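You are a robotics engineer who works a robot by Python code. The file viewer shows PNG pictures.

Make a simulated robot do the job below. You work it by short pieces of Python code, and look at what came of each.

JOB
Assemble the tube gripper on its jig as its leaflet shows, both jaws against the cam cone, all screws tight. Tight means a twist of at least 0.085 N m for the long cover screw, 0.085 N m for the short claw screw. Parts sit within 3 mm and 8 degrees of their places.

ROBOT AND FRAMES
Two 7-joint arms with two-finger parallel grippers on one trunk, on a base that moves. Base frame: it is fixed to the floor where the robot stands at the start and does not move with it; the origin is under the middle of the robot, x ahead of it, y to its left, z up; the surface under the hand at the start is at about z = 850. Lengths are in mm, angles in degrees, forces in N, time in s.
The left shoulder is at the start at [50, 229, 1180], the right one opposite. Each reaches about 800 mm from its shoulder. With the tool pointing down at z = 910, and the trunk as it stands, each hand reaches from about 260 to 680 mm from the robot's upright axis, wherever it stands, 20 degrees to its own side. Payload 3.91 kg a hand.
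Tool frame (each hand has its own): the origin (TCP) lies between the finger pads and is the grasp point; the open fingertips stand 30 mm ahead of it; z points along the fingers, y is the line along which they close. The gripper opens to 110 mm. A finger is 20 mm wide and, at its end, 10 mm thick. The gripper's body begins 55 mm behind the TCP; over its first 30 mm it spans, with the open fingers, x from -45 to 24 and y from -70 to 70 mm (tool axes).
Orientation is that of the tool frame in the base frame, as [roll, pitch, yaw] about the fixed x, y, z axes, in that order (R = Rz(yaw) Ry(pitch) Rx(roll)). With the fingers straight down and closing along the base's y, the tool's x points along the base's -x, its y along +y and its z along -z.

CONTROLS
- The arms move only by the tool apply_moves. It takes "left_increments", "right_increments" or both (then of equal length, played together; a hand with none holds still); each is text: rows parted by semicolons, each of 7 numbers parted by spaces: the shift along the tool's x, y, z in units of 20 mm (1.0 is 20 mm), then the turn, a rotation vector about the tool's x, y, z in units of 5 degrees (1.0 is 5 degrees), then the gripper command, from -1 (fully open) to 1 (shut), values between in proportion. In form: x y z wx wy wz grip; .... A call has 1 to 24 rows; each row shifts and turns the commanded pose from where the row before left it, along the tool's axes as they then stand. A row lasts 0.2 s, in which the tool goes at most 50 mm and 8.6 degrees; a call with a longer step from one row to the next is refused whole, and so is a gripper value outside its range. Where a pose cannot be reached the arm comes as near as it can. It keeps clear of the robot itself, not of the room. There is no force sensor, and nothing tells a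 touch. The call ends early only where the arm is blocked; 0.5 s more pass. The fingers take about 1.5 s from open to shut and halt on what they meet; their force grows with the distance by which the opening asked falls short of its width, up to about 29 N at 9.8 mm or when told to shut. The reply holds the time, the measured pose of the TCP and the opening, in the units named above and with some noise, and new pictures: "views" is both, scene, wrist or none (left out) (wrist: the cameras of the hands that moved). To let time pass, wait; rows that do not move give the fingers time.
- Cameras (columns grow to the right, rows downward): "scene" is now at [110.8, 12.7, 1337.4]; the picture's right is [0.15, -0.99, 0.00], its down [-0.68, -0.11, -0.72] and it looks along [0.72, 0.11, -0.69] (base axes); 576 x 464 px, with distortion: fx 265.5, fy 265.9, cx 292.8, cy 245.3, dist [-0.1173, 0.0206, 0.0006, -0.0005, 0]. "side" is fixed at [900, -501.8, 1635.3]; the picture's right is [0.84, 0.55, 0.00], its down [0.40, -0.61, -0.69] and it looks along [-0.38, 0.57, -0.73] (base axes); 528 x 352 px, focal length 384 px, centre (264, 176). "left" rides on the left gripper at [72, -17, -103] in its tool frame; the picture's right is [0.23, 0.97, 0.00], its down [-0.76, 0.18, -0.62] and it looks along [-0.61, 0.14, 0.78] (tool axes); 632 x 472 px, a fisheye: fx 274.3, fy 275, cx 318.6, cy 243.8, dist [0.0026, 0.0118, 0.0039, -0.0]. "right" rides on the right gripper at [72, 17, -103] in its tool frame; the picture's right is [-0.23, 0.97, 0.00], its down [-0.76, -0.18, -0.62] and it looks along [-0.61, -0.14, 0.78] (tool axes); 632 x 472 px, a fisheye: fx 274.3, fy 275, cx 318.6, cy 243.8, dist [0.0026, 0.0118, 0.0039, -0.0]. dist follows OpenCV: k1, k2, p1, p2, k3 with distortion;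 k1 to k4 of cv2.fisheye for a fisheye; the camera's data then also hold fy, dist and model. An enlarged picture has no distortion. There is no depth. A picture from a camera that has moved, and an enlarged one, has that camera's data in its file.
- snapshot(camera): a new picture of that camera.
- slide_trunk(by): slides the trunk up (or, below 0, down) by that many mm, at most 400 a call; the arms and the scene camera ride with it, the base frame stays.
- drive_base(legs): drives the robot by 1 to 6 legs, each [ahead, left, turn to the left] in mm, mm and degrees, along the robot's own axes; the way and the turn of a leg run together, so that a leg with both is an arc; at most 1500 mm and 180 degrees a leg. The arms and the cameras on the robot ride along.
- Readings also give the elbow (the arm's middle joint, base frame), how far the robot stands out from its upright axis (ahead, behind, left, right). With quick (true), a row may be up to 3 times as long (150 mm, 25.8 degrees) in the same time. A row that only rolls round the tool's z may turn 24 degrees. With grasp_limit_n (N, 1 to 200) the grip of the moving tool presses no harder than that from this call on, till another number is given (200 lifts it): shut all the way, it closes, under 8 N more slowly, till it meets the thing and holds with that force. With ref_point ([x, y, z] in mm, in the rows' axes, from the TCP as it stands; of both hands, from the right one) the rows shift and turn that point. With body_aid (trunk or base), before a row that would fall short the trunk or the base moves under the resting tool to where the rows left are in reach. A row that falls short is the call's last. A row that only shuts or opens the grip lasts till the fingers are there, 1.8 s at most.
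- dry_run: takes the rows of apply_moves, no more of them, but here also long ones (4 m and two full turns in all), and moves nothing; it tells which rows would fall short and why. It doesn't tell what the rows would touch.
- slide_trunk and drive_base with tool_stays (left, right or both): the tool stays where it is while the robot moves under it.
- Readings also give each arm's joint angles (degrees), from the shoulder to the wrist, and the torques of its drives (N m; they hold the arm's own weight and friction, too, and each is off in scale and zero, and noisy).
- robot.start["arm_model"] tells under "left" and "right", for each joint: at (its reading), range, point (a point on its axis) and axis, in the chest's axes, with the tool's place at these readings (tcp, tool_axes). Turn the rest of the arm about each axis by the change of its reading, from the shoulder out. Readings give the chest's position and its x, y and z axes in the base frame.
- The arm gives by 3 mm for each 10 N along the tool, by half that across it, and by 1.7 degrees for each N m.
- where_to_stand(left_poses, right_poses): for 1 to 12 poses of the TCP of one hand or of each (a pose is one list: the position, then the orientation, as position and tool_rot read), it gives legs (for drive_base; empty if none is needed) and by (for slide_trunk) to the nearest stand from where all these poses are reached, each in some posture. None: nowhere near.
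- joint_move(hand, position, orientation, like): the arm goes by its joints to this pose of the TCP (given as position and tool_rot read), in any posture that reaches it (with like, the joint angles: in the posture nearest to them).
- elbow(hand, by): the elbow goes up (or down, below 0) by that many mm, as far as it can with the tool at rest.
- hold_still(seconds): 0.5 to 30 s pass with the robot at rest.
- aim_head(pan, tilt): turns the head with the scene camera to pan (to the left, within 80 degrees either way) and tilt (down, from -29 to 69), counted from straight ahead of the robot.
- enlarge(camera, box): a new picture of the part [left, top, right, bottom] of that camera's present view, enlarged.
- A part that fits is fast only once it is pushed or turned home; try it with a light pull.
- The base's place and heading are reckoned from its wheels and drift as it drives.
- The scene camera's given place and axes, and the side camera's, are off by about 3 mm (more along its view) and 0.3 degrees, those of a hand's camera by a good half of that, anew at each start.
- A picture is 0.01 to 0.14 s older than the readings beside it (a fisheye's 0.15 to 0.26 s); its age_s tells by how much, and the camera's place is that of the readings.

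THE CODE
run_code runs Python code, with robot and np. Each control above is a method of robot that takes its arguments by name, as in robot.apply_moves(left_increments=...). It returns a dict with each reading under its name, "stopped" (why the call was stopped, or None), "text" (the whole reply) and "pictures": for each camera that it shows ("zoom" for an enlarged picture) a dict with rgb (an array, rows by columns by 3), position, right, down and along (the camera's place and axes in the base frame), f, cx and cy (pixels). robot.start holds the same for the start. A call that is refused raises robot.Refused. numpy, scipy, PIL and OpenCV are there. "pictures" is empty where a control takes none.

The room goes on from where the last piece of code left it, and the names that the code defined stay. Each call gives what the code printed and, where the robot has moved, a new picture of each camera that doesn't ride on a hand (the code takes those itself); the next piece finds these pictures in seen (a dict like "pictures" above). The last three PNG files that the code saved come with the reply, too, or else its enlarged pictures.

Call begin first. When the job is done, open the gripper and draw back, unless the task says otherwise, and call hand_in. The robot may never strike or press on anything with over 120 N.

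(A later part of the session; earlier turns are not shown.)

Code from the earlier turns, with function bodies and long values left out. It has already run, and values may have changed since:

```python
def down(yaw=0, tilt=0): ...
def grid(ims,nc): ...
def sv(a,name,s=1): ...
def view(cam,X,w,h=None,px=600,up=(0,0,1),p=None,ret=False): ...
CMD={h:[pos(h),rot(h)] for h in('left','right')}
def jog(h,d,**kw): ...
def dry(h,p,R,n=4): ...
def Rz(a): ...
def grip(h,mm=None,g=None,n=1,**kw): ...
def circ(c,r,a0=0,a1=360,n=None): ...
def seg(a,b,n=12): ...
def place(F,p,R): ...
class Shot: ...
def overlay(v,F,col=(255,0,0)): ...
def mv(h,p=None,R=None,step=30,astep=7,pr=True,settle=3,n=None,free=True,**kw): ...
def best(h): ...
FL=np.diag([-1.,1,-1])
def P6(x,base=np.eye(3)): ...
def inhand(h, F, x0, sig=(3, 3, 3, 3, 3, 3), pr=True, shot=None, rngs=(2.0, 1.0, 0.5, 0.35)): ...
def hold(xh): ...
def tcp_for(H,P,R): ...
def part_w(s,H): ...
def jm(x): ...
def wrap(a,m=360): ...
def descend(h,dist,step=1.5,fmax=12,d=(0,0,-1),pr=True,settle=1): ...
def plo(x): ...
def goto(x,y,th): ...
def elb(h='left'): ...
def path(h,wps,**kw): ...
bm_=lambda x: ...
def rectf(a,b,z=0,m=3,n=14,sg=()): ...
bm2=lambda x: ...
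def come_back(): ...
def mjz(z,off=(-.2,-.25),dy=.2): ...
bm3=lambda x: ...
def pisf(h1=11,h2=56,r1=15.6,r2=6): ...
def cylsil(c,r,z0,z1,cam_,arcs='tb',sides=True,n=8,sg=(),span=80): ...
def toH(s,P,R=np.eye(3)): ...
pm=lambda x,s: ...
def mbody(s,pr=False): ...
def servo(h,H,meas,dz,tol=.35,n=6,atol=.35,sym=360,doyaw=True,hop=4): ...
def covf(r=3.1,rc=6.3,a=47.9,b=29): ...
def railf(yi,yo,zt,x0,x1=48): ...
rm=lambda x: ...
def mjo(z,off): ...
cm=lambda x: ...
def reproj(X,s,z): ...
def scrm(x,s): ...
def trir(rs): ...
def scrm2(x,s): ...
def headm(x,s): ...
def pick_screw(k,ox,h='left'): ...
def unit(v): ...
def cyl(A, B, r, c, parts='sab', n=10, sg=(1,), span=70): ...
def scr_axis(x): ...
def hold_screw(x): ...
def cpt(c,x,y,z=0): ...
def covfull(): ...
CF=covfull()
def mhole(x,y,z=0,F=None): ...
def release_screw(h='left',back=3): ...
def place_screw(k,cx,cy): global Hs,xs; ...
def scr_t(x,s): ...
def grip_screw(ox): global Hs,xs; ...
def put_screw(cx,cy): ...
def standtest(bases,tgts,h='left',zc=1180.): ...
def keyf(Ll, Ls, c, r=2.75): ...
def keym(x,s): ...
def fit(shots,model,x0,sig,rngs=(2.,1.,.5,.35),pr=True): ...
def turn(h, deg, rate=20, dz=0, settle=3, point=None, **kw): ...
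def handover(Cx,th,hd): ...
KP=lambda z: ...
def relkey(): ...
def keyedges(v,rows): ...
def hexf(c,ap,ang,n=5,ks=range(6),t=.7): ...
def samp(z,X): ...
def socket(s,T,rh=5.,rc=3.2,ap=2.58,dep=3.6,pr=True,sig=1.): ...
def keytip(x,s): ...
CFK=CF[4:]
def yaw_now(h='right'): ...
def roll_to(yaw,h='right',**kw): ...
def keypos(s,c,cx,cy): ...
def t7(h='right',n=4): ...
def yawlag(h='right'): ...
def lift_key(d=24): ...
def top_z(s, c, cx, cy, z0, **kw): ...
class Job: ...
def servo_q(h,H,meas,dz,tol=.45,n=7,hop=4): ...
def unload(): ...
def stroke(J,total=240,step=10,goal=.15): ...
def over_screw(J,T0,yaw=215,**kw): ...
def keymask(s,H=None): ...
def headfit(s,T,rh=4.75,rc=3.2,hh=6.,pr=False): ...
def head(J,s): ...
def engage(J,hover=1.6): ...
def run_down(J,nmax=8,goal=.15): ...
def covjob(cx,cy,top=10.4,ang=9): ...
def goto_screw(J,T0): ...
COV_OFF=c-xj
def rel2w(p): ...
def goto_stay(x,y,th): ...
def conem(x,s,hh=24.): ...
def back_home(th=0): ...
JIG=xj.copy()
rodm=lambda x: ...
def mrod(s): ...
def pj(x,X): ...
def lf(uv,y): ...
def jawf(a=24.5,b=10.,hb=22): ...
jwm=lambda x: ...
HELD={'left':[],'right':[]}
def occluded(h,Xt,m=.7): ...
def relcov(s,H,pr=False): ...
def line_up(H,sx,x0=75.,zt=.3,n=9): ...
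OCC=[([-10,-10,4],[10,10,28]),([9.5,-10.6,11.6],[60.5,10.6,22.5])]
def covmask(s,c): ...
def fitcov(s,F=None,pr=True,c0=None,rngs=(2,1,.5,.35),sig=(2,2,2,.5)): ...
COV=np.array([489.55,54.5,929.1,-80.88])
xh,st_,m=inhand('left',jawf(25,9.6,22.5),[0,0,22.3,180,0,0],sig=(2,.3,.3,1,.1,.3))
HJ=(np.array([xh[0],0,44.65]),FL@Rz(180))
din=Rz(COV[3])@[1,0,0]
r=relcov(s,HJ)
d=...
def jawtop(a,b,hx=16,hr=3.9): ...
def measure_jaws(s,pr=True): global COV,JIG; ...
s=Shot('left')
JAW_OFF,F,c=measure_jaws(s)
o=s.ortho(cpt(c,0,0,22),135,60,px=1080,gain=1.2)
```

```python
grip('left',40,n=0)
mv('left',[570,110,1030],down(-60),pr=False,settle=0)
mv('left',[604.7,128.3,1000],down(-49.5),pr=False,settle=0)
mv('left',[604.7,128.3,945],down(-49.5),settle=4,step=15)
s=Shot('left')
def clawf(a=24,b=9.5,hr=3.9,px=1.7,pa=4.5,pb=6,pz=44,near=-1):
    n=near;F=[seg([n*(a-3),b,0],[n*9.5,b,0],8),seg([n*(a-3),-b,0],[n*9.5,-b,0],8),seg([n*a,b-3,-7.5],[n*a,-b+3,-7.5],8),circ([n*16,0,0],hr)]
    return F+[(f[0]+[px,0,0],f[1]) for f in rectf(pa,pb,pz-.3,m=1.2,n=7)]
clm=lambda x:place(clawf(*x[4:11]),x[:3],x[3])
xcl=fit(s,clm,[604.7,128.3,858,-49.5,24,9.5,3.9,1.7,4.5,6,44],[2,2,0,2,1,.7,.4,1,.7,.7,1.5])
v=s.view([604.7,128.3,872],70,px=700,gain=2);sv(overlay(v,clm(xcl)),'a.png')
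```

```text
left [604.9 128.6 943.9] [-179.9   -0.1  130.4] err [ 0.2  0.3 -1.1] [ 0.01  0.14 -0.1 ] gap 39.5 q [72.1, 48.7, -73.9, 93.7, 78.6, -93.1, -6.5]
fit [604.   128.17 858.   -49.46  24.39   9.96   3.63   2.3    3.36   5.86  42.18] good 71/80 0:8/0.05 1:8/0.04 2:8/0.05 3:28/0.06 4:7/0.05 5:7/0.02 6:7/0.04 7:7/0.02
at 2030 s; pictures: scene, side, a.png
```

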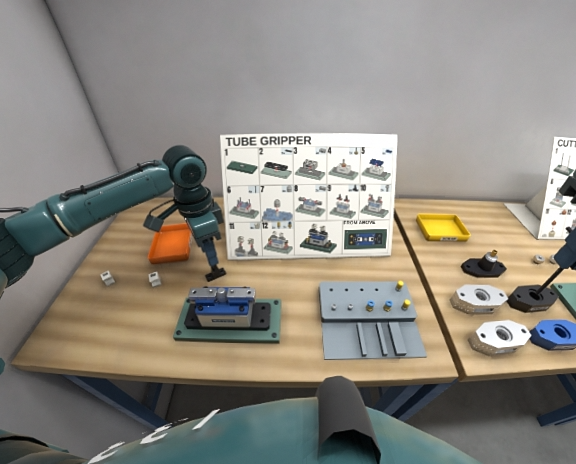

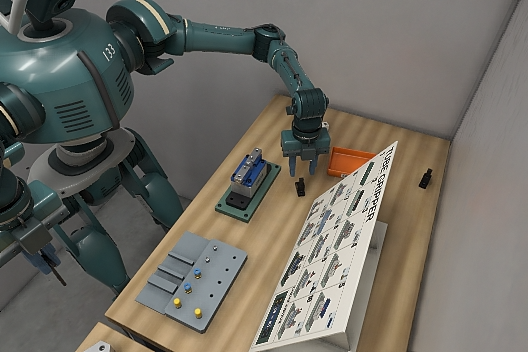

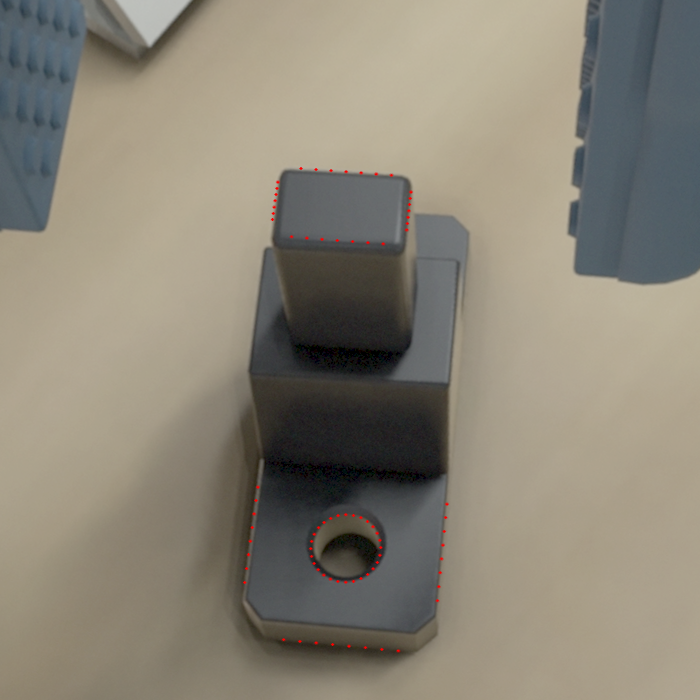

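```python
def clawf(hr=3.35,px=2,pz=43,near=-1,a=24,b=10,pa=4,pb=6):
    n=near;F=[seg([n*(a-3),b,-.2],[n*9.5,b,-.2],8),seg([n*(a-3),-b,-.2],[n*9.5,-b,-.2],8),seg([n*a,b-3,-7.6],[n*a,-b+3,-7.6],8),seg([n*a,b-3,-.2],[n*a,-b+3,-.2],8),circ([n*16,0,-.8],hr)]
    return F+[(f[0]+[px,0,0],f[1]) for f in rectf(pa,pb,pz-.6,m=1.2,n=7)]
clm=lambda x:place(clawf(*x[4:7]),x[:3],x[3])
xcl=fit(s,clm,[*xcl[:4],3.35,2,43],[2,2,0,2,.3,.3,1.5],rngs=(1,.6,.35))
v1=overlay(s.view([604.7,128.3,872],70,px=450,gain=2),clm(xcl))
mv('left',CMD['left'][0]+np.r_[xcl[:2],885]-s.P,down(xcl[3]),step=8)
print(grip('left',g=1,n=3))
jog('left',[0,0,12],step=6,pr=False,free=False);jog('left',[-20,0,130],settle=0,pr=False)
mv('left',cpt(COV,-35,0,22+35+30),down(COV[3]),settle=4)
xh,st_,m=inhand('left',clawf(*xcl[4:7]),[0,0,27,0,0,0],sig=(2,.3,1,.5,.1,.5))
sv(grid([v1['rgb'],overlay(st_.view([5,0,12],70,px=450,gain=2),m(xh))['rgb']],2),'a.png')
```

```text
fit [604.12 128.24 858.   -49.13   3.57   2.2   41.46] good 61/88 0:8/0.02 1:8/0.04 2:8/0.36 3:8/0.06 4:28/0.16 5:7/0.03 6:7/0.15 7:7/0.07 8:7/0.04
left [606.6 128.5 884.7] [-179.9    0.   130.9] err [ 2.1   0.53 -0.48] [-0.07  0.08  0.03] gap 39.5 q [68.0, 47.5, -77.9, 90.7, 75.3, -85.8, -6.9]
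19.8
left [ 482.6   87.9 1014.9] [179.9   0.   99.1] err [-1.38 -0.48 -1.2 ] [ 0.02 -0.1  -0.14] gap 19.8 q [77.5, 56.7, -70.5, 124.0, 89.2, -101.2, -14.8]
fit [-0.5   0.06 28.26 -0.32  0.03  0.06] good 50/88 0:7/0.03 1:7/0.02 3:8/0.55 4:28/0.11 5:7/0.01 6:7/0.00 7:7/0.32 8:6/0.09
at 2038 s; pictures: scene, side, a.png
```

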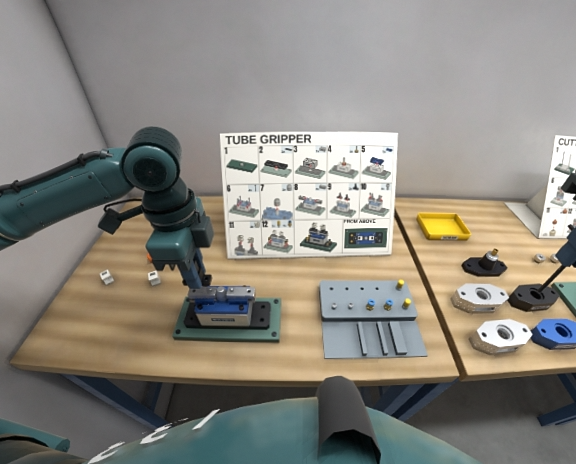

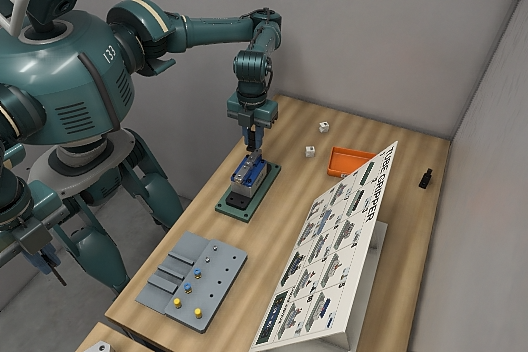

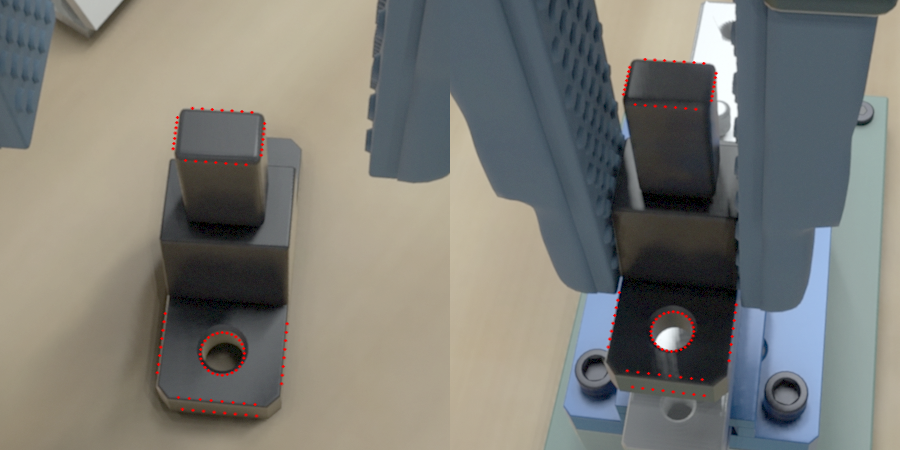

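```python
xh,st_,m=inhand('left',clawf(3.4,a=25)[:5],[0,0,27.3,0,0,0],sig=(2,.3,.3,.3,.05,.05),shot=st_,rngs=(1,.6,.35))
v=overlay(st_.view([14,0,28],36,px=400,gain=2),m(xh))
H=hold([xh[0],0,xh[2],0,0,0]);HELD['left']=[([-26,-11,-18],[26,11,36])]
def mjaw(k,z):
    def f(s):
        x=fit(s,jm,JIG,[4,4,3,1],rngs=(3,1.5,.7,.35),pr=False);f.x=x
        if fit.good<30: print('poor jig fit',fit.good,fit.q)
        return x[:3]+JAW_OFF[k][:3]+[0,0,z],x[3]+JAW_OFF[k][3]
    return f
mw=mjaw(0,8)
servo('left',H,mw,9,tol=.35)
d,F=descend('left',13,step=1,fmax=8)
s=Shot('left');T,_=mw(s);print(part_w(s,H)[0]-T)
sv(grid([v['rgb'],s.view(T+Rz(COV[3])@[-14,0,0],45,px=400,gain=1.6)['rgb'],view('scene',T,80,px=400)['rgb']],3),'a.png')
```

```text
fit [-0.22  0.08 27.36 -0.06 -0.   -0.  ] good 57/60 0:7/0.14 1:7/0.01 2:8/0.00 3:8/0.02 4:28/0.02
  servo [  1.61   1.33 -20.74] -0.03
  servo [-0.92 -0.99 -0.21] -0.14
  servo [-0.45 -0.77  0.04] -0.13
  servo [ 0.5  -0.58  0.25] -0.14
  servo [-0.01  0.91 -0.02] -0.12
  servo [ 0.07 -0.05 -0.14] -0.13
1.0:-0,1,1 2.0:-1,1,2 3.0:-0,-0,4 4.0:-1,-2,5 5.0:-4,-0,0 6.0:-0,0,2 7.0:-1,-0,3 8.0:-1,1,2 9.0:-3,3,5 10.0:-2,1,7 11.0:-3,1,9 CONTACT
  cmd [484.83  88.65 984.24] err [-0.23  1.15  2.66]
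[0.31 0.11 0.72]
at 2051 s; pictures: scene, side, a.png
```

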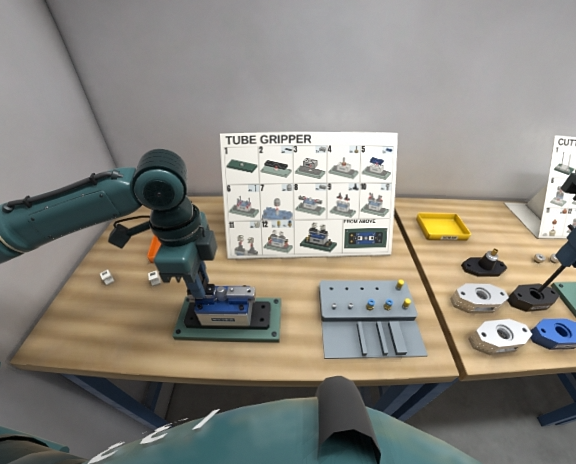

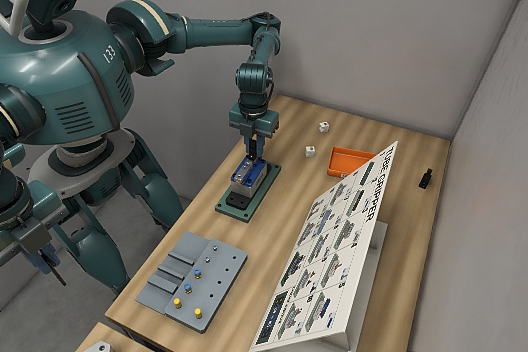

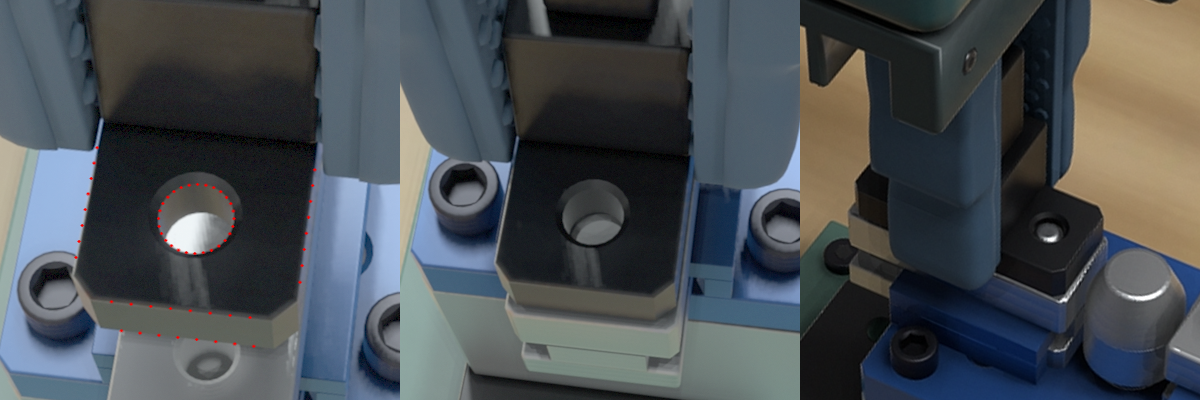

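```python
descend('left',2,step=2,fmax=15,pr=False)
jog('left',[0,0,4],free=False,pr=False)
grip('left',36,n=1);HELD['left']=[]
jog('left',[0,0,70],step=12,pr=False)
OCC+= [([-60.5,-10.6,22],[-9.5,10.6,30.5]),([-43,-10.6,30],[-24,10.6,50]),([-38,-6.5,50],[-28,6.5,74])]
v=view('scene',cpt(COV,-20,0,30),120,px=500);sv(v,'b.png')
path('left',[([600,150,1060],down(-30)),([690,290,1040],down(0))])
goto_stay(125,-115,-18)
path('left',[([790,300,1030],down(0))])
goto_stay(130,-112,-45);goto_stay(130,0,-45)
mv('left',[850,345,975],down(0,-15),settle=4);elb()
s=Shot('left');sv(s.view([876,345,868],80,px=700,gain=2,up=(0,0,1)),'a.png')
```

```text
left [ 690.9  292.2 1040.8] [179.9   0.  179.8] err [0.81 1.98 0.72] [ 0.09 -0.   -0.18] gap 36.1 q [87.3, 44.6, -71.6, 52.4, 78.2, -101.8, 6.1]
  elbow [397.3, 304.5, 1174.1] wall gap 192
base [123.0, -116.2, -18.4] chest [121.8, -116.5, 1178.2] out [463.0, 295.0, 624.0, 573.0]
left [ 692.6  288.1 1039.5] [179.9   0.3 179.5] err [0. 0. 0.] [0. 0. 0.] gap 36.1 q [81.9, 80.3, -70.6, 78.6, 86.2, -100.8, 15.6]
  elbow [404.3, 351.6, 1174.3] wall gap 146
left [ 791.8  301.4 1031.7] [-179.9   -0.1  179.9] err [0.9  0.7  0.85] [-0.05  0.05 -0.05] gap 36.1 q [88.1, 56.2, -70.8, 35.4, 75.0, -99.4, -3.9]
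  elbow [498.6, 261.0, 1176.6] wall gap 249
base [130.2, -111.0, -45.1] chest [129.9, -110.4, 1173.1] out [409.0, 295.0, 816.0, 572.0]
left [ 795.2  298.5 1031. ] [179.7  -0.2 179.6] err [0. 0. 0.] [0. 0. 0.] gap 36.1 q [76.8, 106.2, -73.5, 60.0, 91.0, -95.3, -1.0]
  elbow [496.1, 273.0, 1190.5] wall gap 237
base [132.0, -1.1, -45.2] chest [130.8, -0.6, 1173.2] out [409.0, 295.0, 739.0, 572.0]
left [ 796.1  297.8 1030.4] [179.7  -0.2 179.6] err [0. 0. 0.] [0. 0. 0.] gap 36.1 q [76.1, 103.8, -71.7, 77.5, 91.9, -95.7, 19.1]
  elbow [507.2, 378.2, 1193.6] wall gap 134
left [848.9 346.3 976.1] [179.9  15.1 179.9] err [-1.1  1.3  1.1] [ 0.1  -0.1  -0.07] gap 36.1 q [74.2, 104.9, -84.4, 70.7, 93.9, -67.4, 11.5]
  elbow [503.8, 383.1, 1196.3] wall gap 129
at 2076 s; pictures: scene, side, b.png, a.png
```

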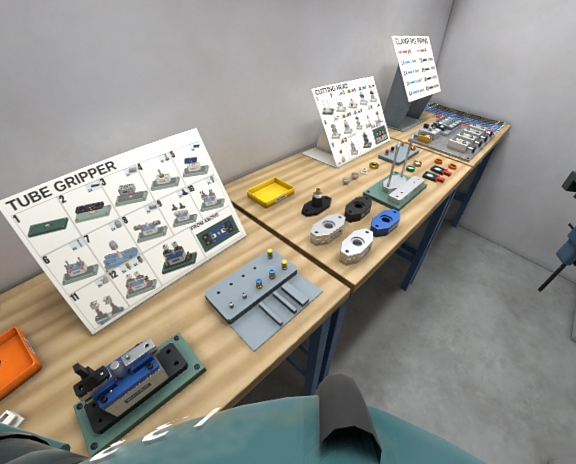

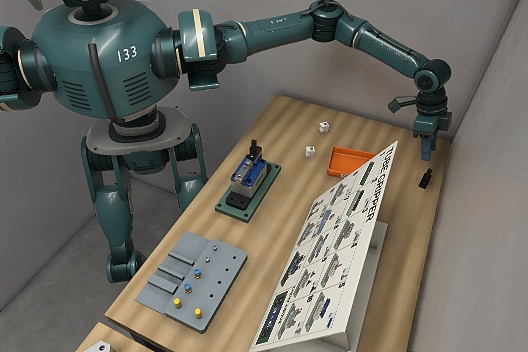

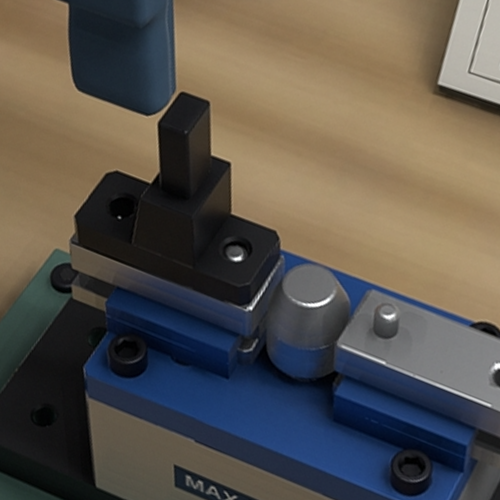

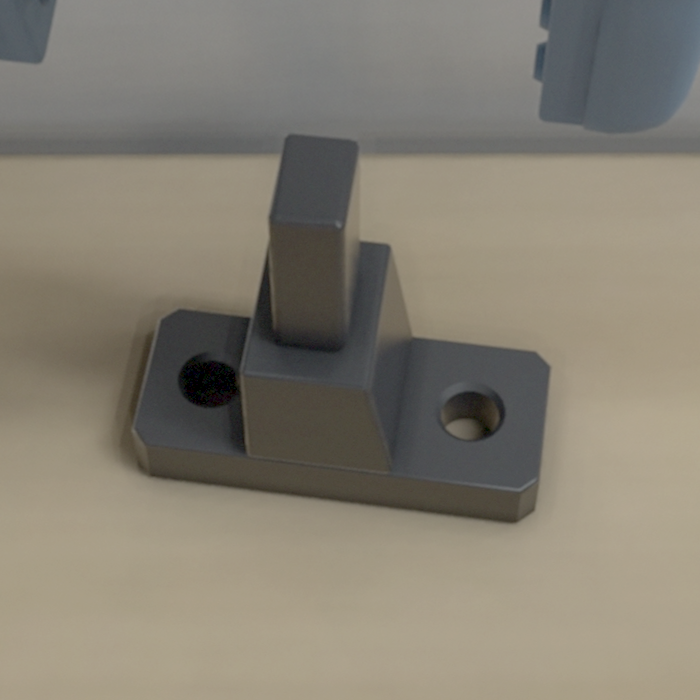

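```python
def clawside(px=2,pz=43.5,a=25,b=10,post=True):
    F=[seg([-22,b,-7.7],[22,b,-7.7],16),seg([-22,b,-.2],[-8,b,-.2],6),seg([12,b,-.2],[22,b,-.2],5),seg([-22,-b,-.2],[-10,-b,-.2],6),seg([a,-7,-.2],[a,7,-.2],8),seg([-a,-7,-.2],[-a,7,-.2],8),circ([-16,0,0],4.2)]
    return F+([(f[0]+[px,0,0],f[1]) for f in rectf(3.8,5.8,pz-.3,m=1.2,n=7)] if post else [])
csm=lambda x:place(clawside(*x[4:7]),x[:3],x[3])
xcl=fit(s,csm,[877,344.7,858,90,2,43.5,25],[3,3,0,2,1,1.5,.5],rngs=(3,1.5,.7,.35))
sv(overlay(s.view([876,345,868],80,px=600,gain=2,up=(0,0,1)),csm(xcl)),'a.png')
Rg=down(xcl[3]-90,-15);tp=cpt(xcl,xcl[4],0,34)-20.5*Rg[:,2];print(tp);dry('left',tp,Rg)
```

```text
fit [875.98 345.86 858.    89.89   2.72  40.83  24.04] good 69/105 
[870.68 348.59 911.8 ]
every row is in reach
at 2076 s; pictures: scene, side, a.png
```

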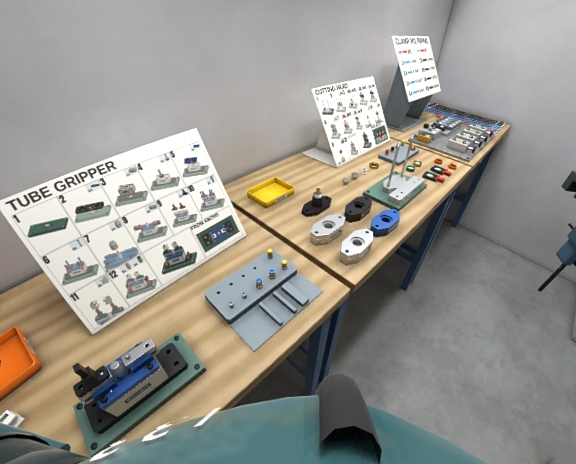

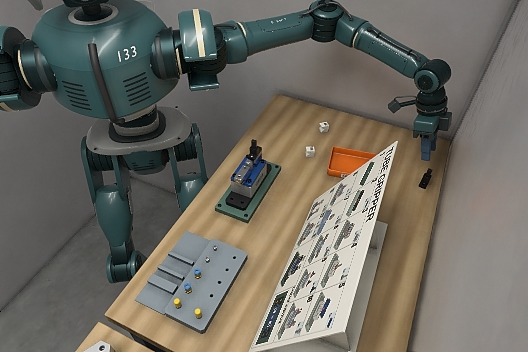

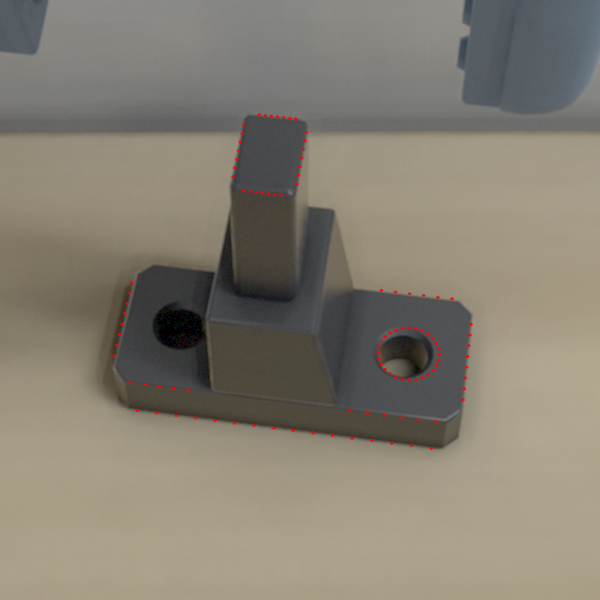

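```python
def clawside(px=1.8,pz=41.5,b=9.8,post=True):
    F=[seg([-22,b,-7.7],[20,b,-7.7],16),seg([-22,b,-.2],[-8,b,-.2],6),seg([12,b,-.2],[20,b,-.2],5),seg([-22,-b,-.2],[-10,-b,-.2],6),seg([23,-7,-.2],[23,7,-.2],8),seg([-25,-7,-.2],[-25,7,-.2],8),circ([-16,0,0],4.2)]
    return F+([(f[0]+[px,0,0],f[1]) for f in rectf(3.8,5.8,pz-.3,m=1.2,n=7)] if post else [])
xcl=fit(s,csm,[876,346.8,858,89.9,1.8,41.5,9.8],[1,1,0,1,.5,1.5,.3],rngs=(1,.6,.35))
grip('left',26,n=0)
Rg=down(xcl[3]-90,-15);tp=cpt(xcl,xcl[4],0,32.5)-20.5*Rg[:,2];cor=CMD['left'][0]-s.P
mv('left',tp+cor-Rg[:,2]*35,Rg,step=12,pr=False);mv('left',tp+cor,Rg,step=8)
print(grip('left',g=1,n=3))
jog('left',[0,0,12],step=6,pr=False,free=False);jog('left',[-60,-30,110],settle=4)
s=Shot('left');P0=s.P+s.R@Rg.T@(xcl[:3]-tp)
csm6=lambda x:place(clawside(*xcl[4:7],post=False),x[:3],P6(x))
x=fit(s,csm6,[*P0,xcl[3],0,0],[2,2,1,.5,.3,1.5]);H=toH(s,x[:3],P6(x));print(H[0],Rg.T@(xcl[:3]-tp))
sv(overlay(s.view(P0+[0,0,12],80,px=600,gain=2,up=(0,0,1)),csm6(x)),'a.png')
```

```text
fit [875.93 346.83 858.    90.23   1.76  40.88   9.86] good 85/105 
left [872.3 345.7 910.9] [ 179.9   15.1 -179.6] err [ 1.41 -3.02  1.05] [ 0.1 -0.1  0.2] gap 25.8 q [71.0, 97.2, -93.8, 60.3, 101.7, -56.7, 7.3]
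7.0
left [ 809.5  318.2 1032.1] [ 179.9   15.  -179.6] err [-1.74  0.24 -0.01] [0.07 0.03 0.15] gap 7.0 q [75.1, 111.9, -75.6, 85.5, 90.2, -76.8, 20.5]
fit [815.6  316.55 978.22  90.44  -0.05   0.3 ] good 65/77 0:16/0.01 1:6/0.02 2:5/0.17 3:6/0.03 4:8/0.03 5:8/0.03 6:27/0.02
[ 8.68 -2.   53.22] [ 8.41 -1.76 51.89]
at 2084 s; pictures: scene, side, a.png
```

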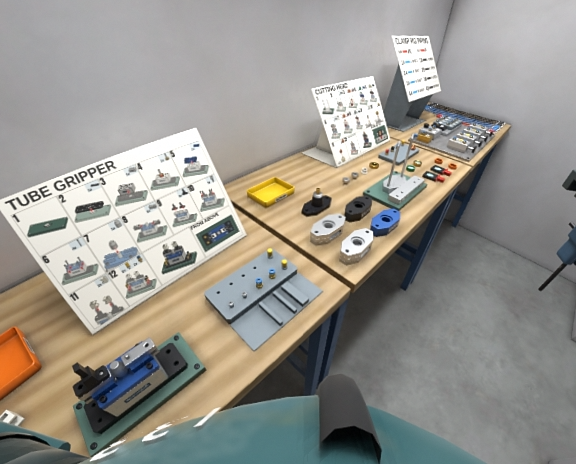

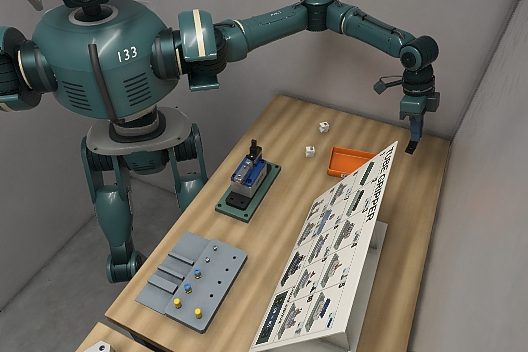

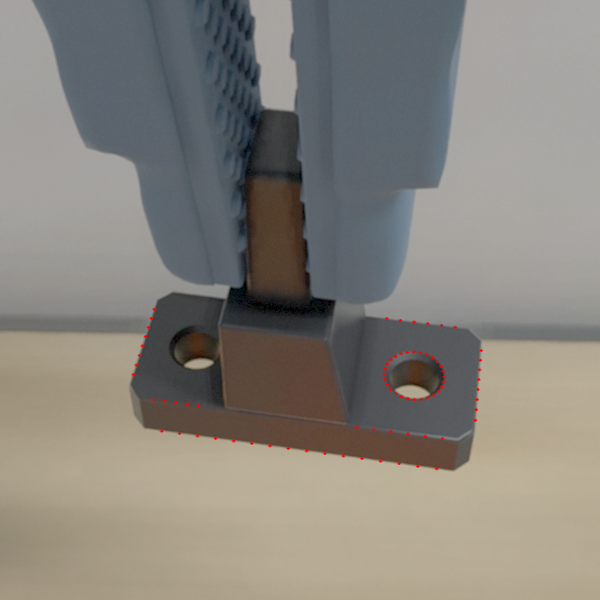

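```python
Hc=H;Rg=CMD['left'][1].copy();T15=down(0,-15)
path('left',[([790,300,1060],T15)])
goto_stay(125,-115,-45);goto_stay(125,-115,-18)
path('left',[([690,280,1070],T15)])
goto_stay(115,-130,0)
path('left',[([600,150,1090],T15),([530,20,1090],down(9,-15))])
mv('left',*tcp_for(Hc,cpt(COV,36,0,30+45),COV[3]+180),settle=4);elb()
SCRH=[(37.6,-22.1),(-38.2,22.1),(-38.7,-21.2),(38.1,21.1)]
CFK=CF[4:]+[seg([i*47.9,j*17,-.2],[i*47.9,j*26,-.2],5) for i in(1,-1) for j in(1,-1)]+[circ([a,b,5.9],3.2,n=16)+(1,) for a,b in SCRH]
HELD['left']=[([-8,-28,28],[26,23,66])]
s=Shot('left');c=fitcov(s,CFK,rngs=(6,3,1.5,.7,.35),sig=(6,6,3,1.5))
m=lambda x:place(jawtop(x[4],x[5]),x[:3],x[3])
xw=fit(s,m,[*cpt(c,36.2,-.28,22.2),c[3]+180-.5,24.7,9.7],[1,.5,0,.5,.3,.3],rngs=(1.2,.7,.35));print((xw[:3]-c[:3])@Rz(c[3]))
sv(overlay(s.view(cpt(c,5,0,15),140,px=900,gain=1.3,up=(0,0,1)),place(CFK,c[:3],c[3])+m(xw)),'a.png')
```

```text
left [ 790.9  300.7 1059.3] [180.   14.9 179.9] err [ 0.75  0.58 -0.58] [ 0.    0.08 -0.08] gap 7.0 q [75.1, 114.2, -70.9, 91.8, 90.1, -81.5, 24.1]
  elbow [460.4, 401.6, 1212.2] wall gap 104
base [125.1, -116.1, -45.0] chest [123.0, -114.5, 1177.0] out [409.0, 295.0, 811.0, 572.0]
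left [ 789.6  301.1 1057.8] [179.9  15.  179.9] err [0. 0. 0.] [0. 0. 0.] gap 7.0 q [77.4, 116.3, -74.0, 73.1, 93.2, -81.1, 2.9]
  elbow [444.2, 295.1, 1208.2] wall gap 208
base [123.8, -114.8, -18.3] chest [123.8, -113.3, 1179.5] out [536.0, 295.0, 658.0, 573.0]
left [ 791.2  298.8 1060.5] [-179.9   15.   179.9] err [0. 0. 0.] [0. 0. 0.] gap 7.0 q [80.0, 69.3, -60.9, 61.0, 75.3, -90.4, 6.8]
  elbow [451.8, 320.2, 1170.6] wall gap 184
left [ 691.   282.4 1068.8] [-179.9   15.   179.9] err [ 0.5  1.2 -0.6] [-0.05 -0.   -0.06] gap 7.0 q [72.6, 89.0, -59.2, 93.0, 85.0, -89.3, 21.4]
  elbow [365.9, 376.1, 1181.4] wall gap 117
base [113.0, -130.0, 0.0] chest [115.2, -130.6, 1182.4] out [604.0, 295.0, 536.0, 573.0]
left [ 691.3  280.4 1069.2] [-179.8   15.   179.8] err [0. 0. 0.] [0. 0. 0.] gap 7.0 q [80.3, 53.6, -60.0, 72.7, 73.5, -94.6, 14.5]
  elbow [360.2, 337.3, 1160.2] wall gap 154
left [ 530.9   19.7 1089.8] [ 179.7   15.1 -171.1] err [ 0.6  -0.2  -0.13] [ 0.2  -0.04 -0.01] gap 7.0 q [95.6, 42.1, -76.8, 119.1, 86.6, -101.9, 84.6]
  elbow [408.9, 293.6, 1204.1] wall gap 204
left [ 489.1   18.3 1058.5] [ 179.6   15.2 -170.5] err [-0.36 -0.94  0.78] [0.24 0.17 0.36] gap 7.0 q [92.2, 44.6, -78.0, 129.5, 84.5, -100.8, 92.7]
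  elbow [399.6, 301.9, 1188.0] wall gap 195
fit [487.96  56.09 928.7  -78.22] good 32/94 
fit [495.56  19.9  950.9   99.74  25.01   9.7 ] good 27/32 0:16/0.10 2:7/0.03 3:8/0.04
[36.97  0.06 22.2 ]
at 2104 s; pictures: scene, side, a.png
```

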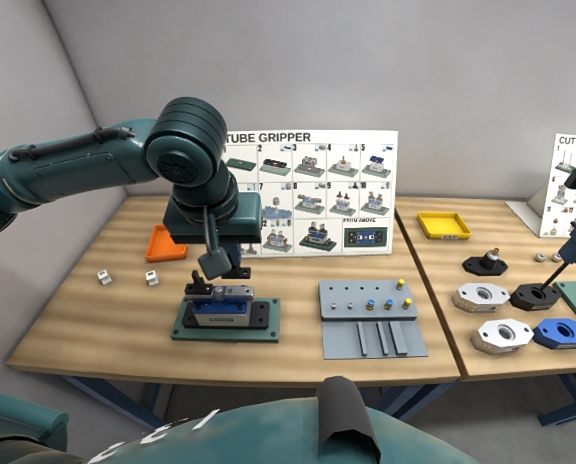

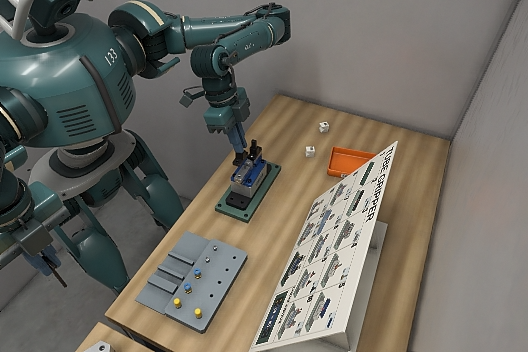

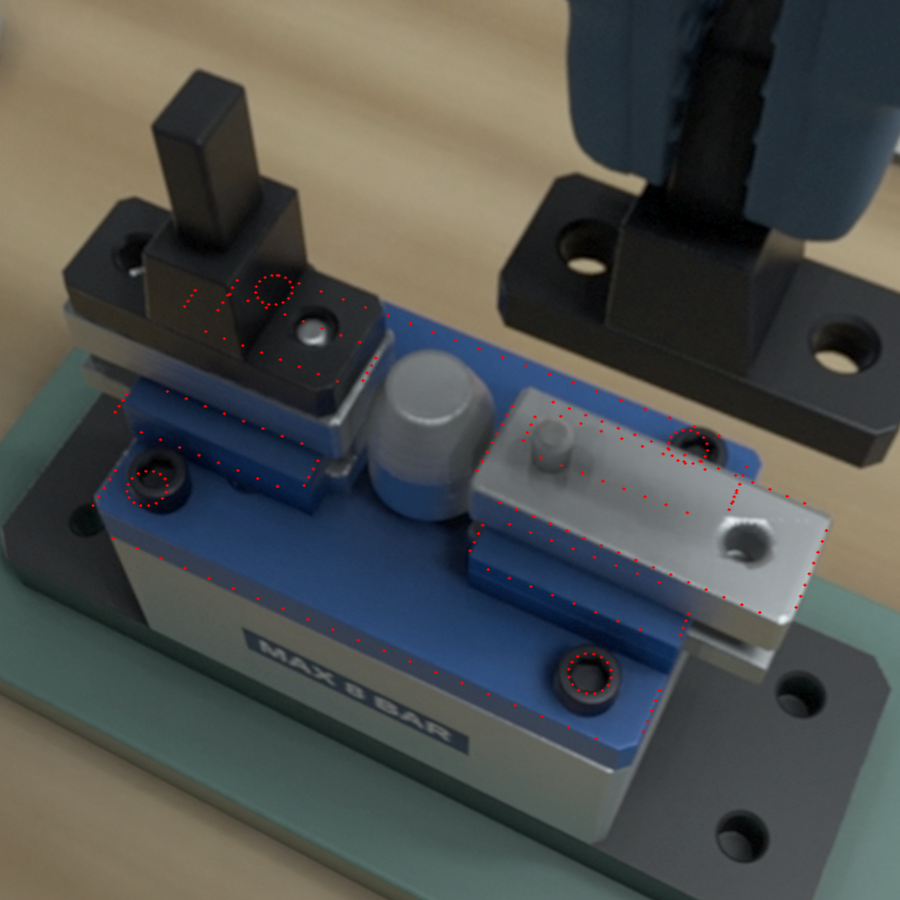

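```python
CFF=CFK+[seg([-44,-29,-10],[44,-29,-10],20)+((1,0,-1),)]
COV=np.array([489.55,54.5,929.1,-80.85])
c=fitcov(s,CFF,rngs=(1.8,1,.6,.35),sig=(2,2,1.5,.3));print(fit.q)
xw=fit(s,m,[*cpt(c,36.2,-.28,22.2),c[3]+180-.5,24.7,9.7],[1,.5,0,.5,.3,.3],rngs=(1.2,.7,.35));print((xw[:3]-c[:3])@Rz(c[3]))
sv(overlay(s.view(cpt(c,5,0,15),140,px=700,gain=1.3,up=(0,0,1)),place(CFF,c[:3],c[3])+m(xw)),'a.png')
```

```text
fit [489.49  55.41 929.39 -80.75] good 95/114 
[(1, 20, 0.03), (7, 8, 0.07), (8, 2, 0.03), (9, 3, 0.23), (15, 8, 0.09), (16, 2, 0.05), (17, 3, 0.04), (19, 5, 0.05), (21, 5, 0.21), (22, 16, 0.06), (24, 16, 0.05), (26, 20, 0.05)]
fit [495.26  19.77 951.59  98.8   24.92   9.67] good 32/32 0:16/0.01 2:8/0.05 3:8/0.04
[36.1  -0.03 22.2 ]
at 2104 s; pictures: a.png
```

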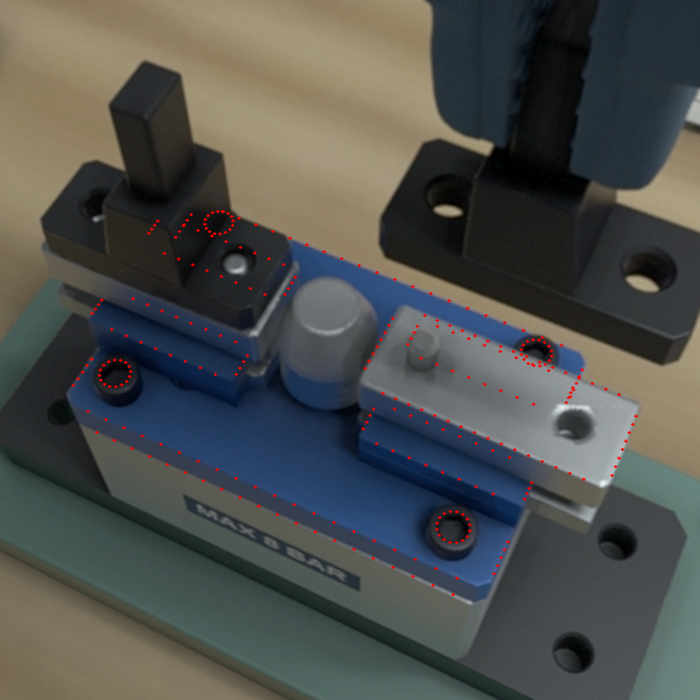

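```python
COV=c.copy()
def mw(s):
    c=fitcov(s,CFF,rngs=(1.8,1,.6,.35),sig=(2,2,1.5,.2),pr=False)
    if fit.good<60: print('poor',fit.good)
    return cpt(c,36.15,-.1,30.3),c[3]+180-.5
mv('left',*tcp_for(Hc,cpt(COV,36.15,-.1,30.3+14),COV[3]+179.5),step=10,settle=4,pr=False)
servo('left',Hc,mw,9,tol=.35)
d,F=descend('left',13,step=1,fmax=8)
s=Shot('left');T,_=mw(s);print(part_w(s,Hc)[0]-T)
sv(s.view(T,80,px=600,gain=1.6,up=(0,0,1)),'a.png')
```

```text
servo [ 0.11 -0.   -4.06] -0.31
  servo [ 0.15  0.08 -0.65] 0.23
1.0:-2,0,0 2.0:-3,-0,1 3.0:-1,0,-2 4.0:-1,0,2 5.0:-0,0,2 6.0:0,2,-0 7.0:0,1,1 8.0:-1,-0,1 9.0:-0,-1,-0 10.0:1,-0,-2 11.0:-1,1,1 12.0:-1,1,5 13.0:-1,1,10 CONTACT
  cmd [ 489.42   20.55 1010.21] err [-1.62  0.25  2.59]
[-0.25 -1.05 -0.26]
at 2114 s; pictures: scene, side, a.png
```

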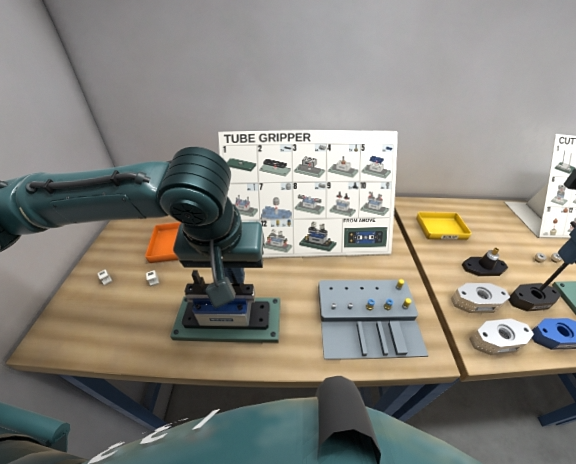

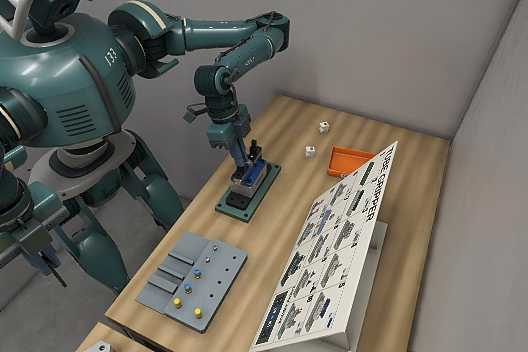

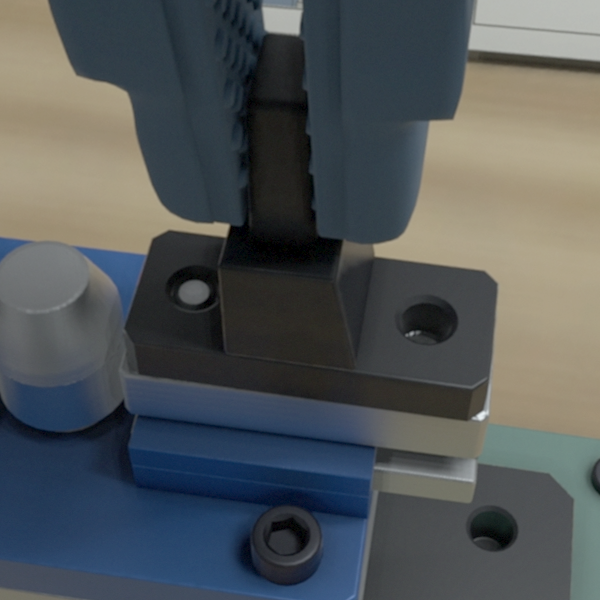

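```python
jog('left',[0,0,3],free=False,pr=False)
grip('left',26,n=1);HELD['left']=[]
mv('left',CMD['left'][0]-CMD['left'][1][:,2]*55,step=10,pr=False)
OCC+= [([9.5,-10.6,22],[61.5,10.6,30.5]),([25,-10.6,30],[44,10.6,50]),([29,-6.5,50],[39,6.5,74])]
mv('left',[520,-120,1060],down(8),pr=False,settle=0)
rs=[[],[]];ims=[]
SS=[np.array([537.2,-156.8,880]),np.array([541.8,-190.5,880])]
for yw,P_ in((8,[535,-170,935]),(-82,[538,-168,935])):
    mv('left',P_,down(yw),settle=4,pr=False,astep=8);s=Shot('left')
    for k in(0,1):
        o=s.ortho(SS[k],24,px=300,gain=1,tick=5);ims.append(o['rgb'])
        x=fit(s,lambda x:[circ([x[0],x[1],880],x[2],n=30)+(1,),circ([x[0],x[1],880],x[3],n=30)+(-1,)],[*SS[k][:2],3.2,4.3],[3,3,.2,.2],rngs=(2.5,1.2,.6,.35));rs[k].append((s.p['position'],np.r_[x[:2],880]))
print(trir(rs[0]),trir(rs[1]))
sv(grid(ims,4),'a.png');sv(view('scene',[539,-174,876],60,35,px=700),'b.png')
```

```text
fit [ 535.79 -157.56    3.15    4.08] good 18/60 0:24/0.13 1:8/0.14
fit [ 541.54 -187.87    3.2     4.3 ] good 2/30 1:2/0.04
fit [ 536.76 -157.09    3.28    4.3 ] good 9/60 0:6/0.06 1:11/0.21
fit [ 544.49 -190.06    3.36    4.29] good 13/60 0:19/0.16 1:13/0.26
(array([ 536.65, -157.36,  878.82]), [0.34, 0.34]) (array([ 542.71, -188.48,  881.11]), [1.65, 1.65])
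at 2125 s; pictures: scene, side, a.png, b.png
```

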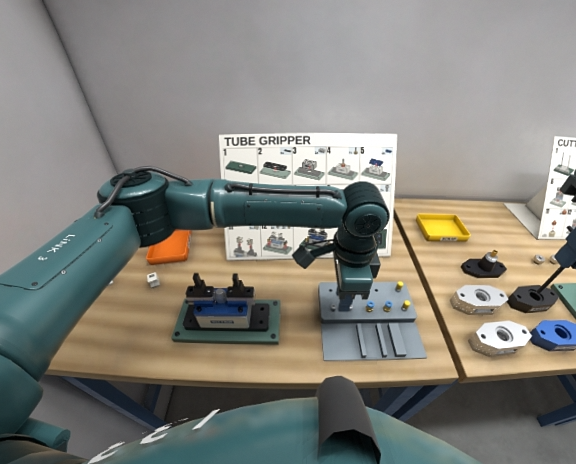

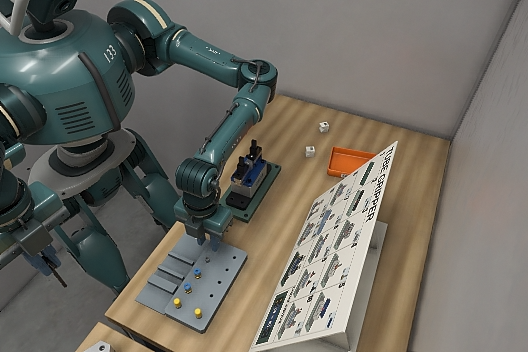

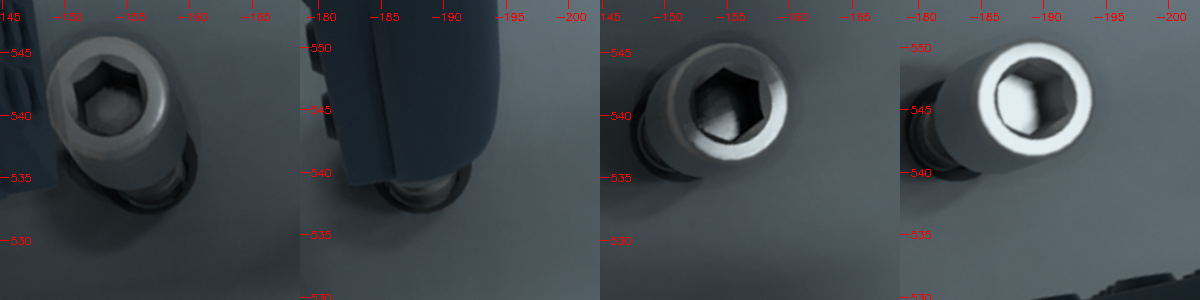

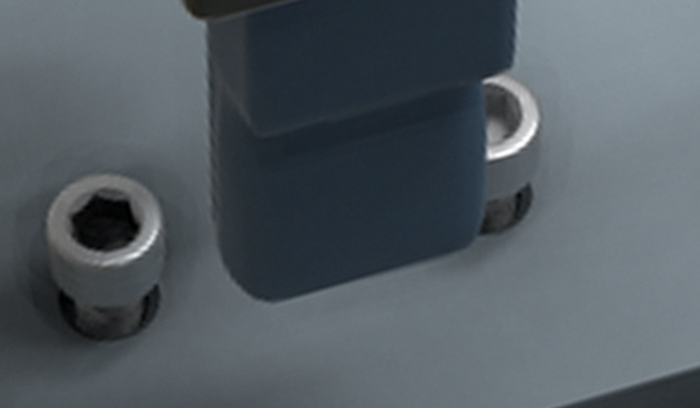

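```python
X,e=trir([(rs[0][0][0],np.array([541.4,-153.5,880])),(rs[0][1][0],np.array([541.2,-155.3,880]))]);print(X,e)
c2=rs[1][1][0];X2=c2+(np.array([545.8,-189.3,880])-c2)*(X[2]-c2[2])/(880-c2[2]);print(X2)
SS=[X,X2]
def shm(x,s): return [circ([x[0],x[1],x[2]],3.2,n=30)+(1,)]+[f[:2] for f in cylsil(x[:2],x[3],x[2]-5.6,x[2]-.6,s.p['position'],arcs='tb')]
def pick_short(k,ox):
    R=down(-82);grip('left',22,n=0)
    mv('left',SS[k]+[0,0,75]-R@[ox,0,0],R,pr=False,settle=0)
    mv('left',SS[k]+[0,0,42]-R@[ox,0,0],R,pr=False,settle=4,step=12)
    s=Shot('left');x=fit(s,shm,[*SS[k],4.75],[2,2,0,.1],rngs=(2,1,.6,.35));pick_short.v=overlay(s.view(x[:3]-[0,0,4],24,px=350),shm(x,s))
    t=x[:3]+[0,0,24]-R@[ox,0,0];mv('left',CMD['left'][0]+t-s.P,step=6)
    print('gap',grip('left',g=1,n=3))
    d,F=descend('left',6,step=3,d=(0,0,1),fmax=15);jog('left',[0,0,14],step=7,pr=False,free=False,settle=0);jog('left',[0,0,40],settle=4,pr=False)
pick_short(0,-3.5)
st_=Shot('left','t');v=st_.view([-3.5,0,32],28,px=500,up=(0,0,-1))
P,R=best('left');v2=view('scene',P+R@[-3.5,0,32],40,px=500)
sv(grid([pick_short.v['rgb'],v['rgb'],v2['rgb']],3),'a.png')
```

```text
[ 540.47 -154.28  882.5 ] [0.26, 0.26]
[ 545.24 -187.88  882.5 ]
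fit [ 540.4  -153.88  882.5     4.82] good 57/74 0:30/0.06 1:6/0.39 2:6/0.34 3:14/0.08 4:14/0.12
left [ 540.6 -150.   906.5] [-179.8    0.1   97.9] err [ 0.55 -0.16 -0.58] [-0.11  0.16 -0.09] gap 22.2 q [79.6, 11.3, -93.1, 90.2, 79.8, -84.9, -2.4]
gap 9.1
3.0:0,-1,-2 6.0:-0,-1,-2
  cmd [ 540.1  -149.86  913.02] err [ 0.1  -0.14 -1.42]
at 2134 s; pictures: scene, side, a.png
```

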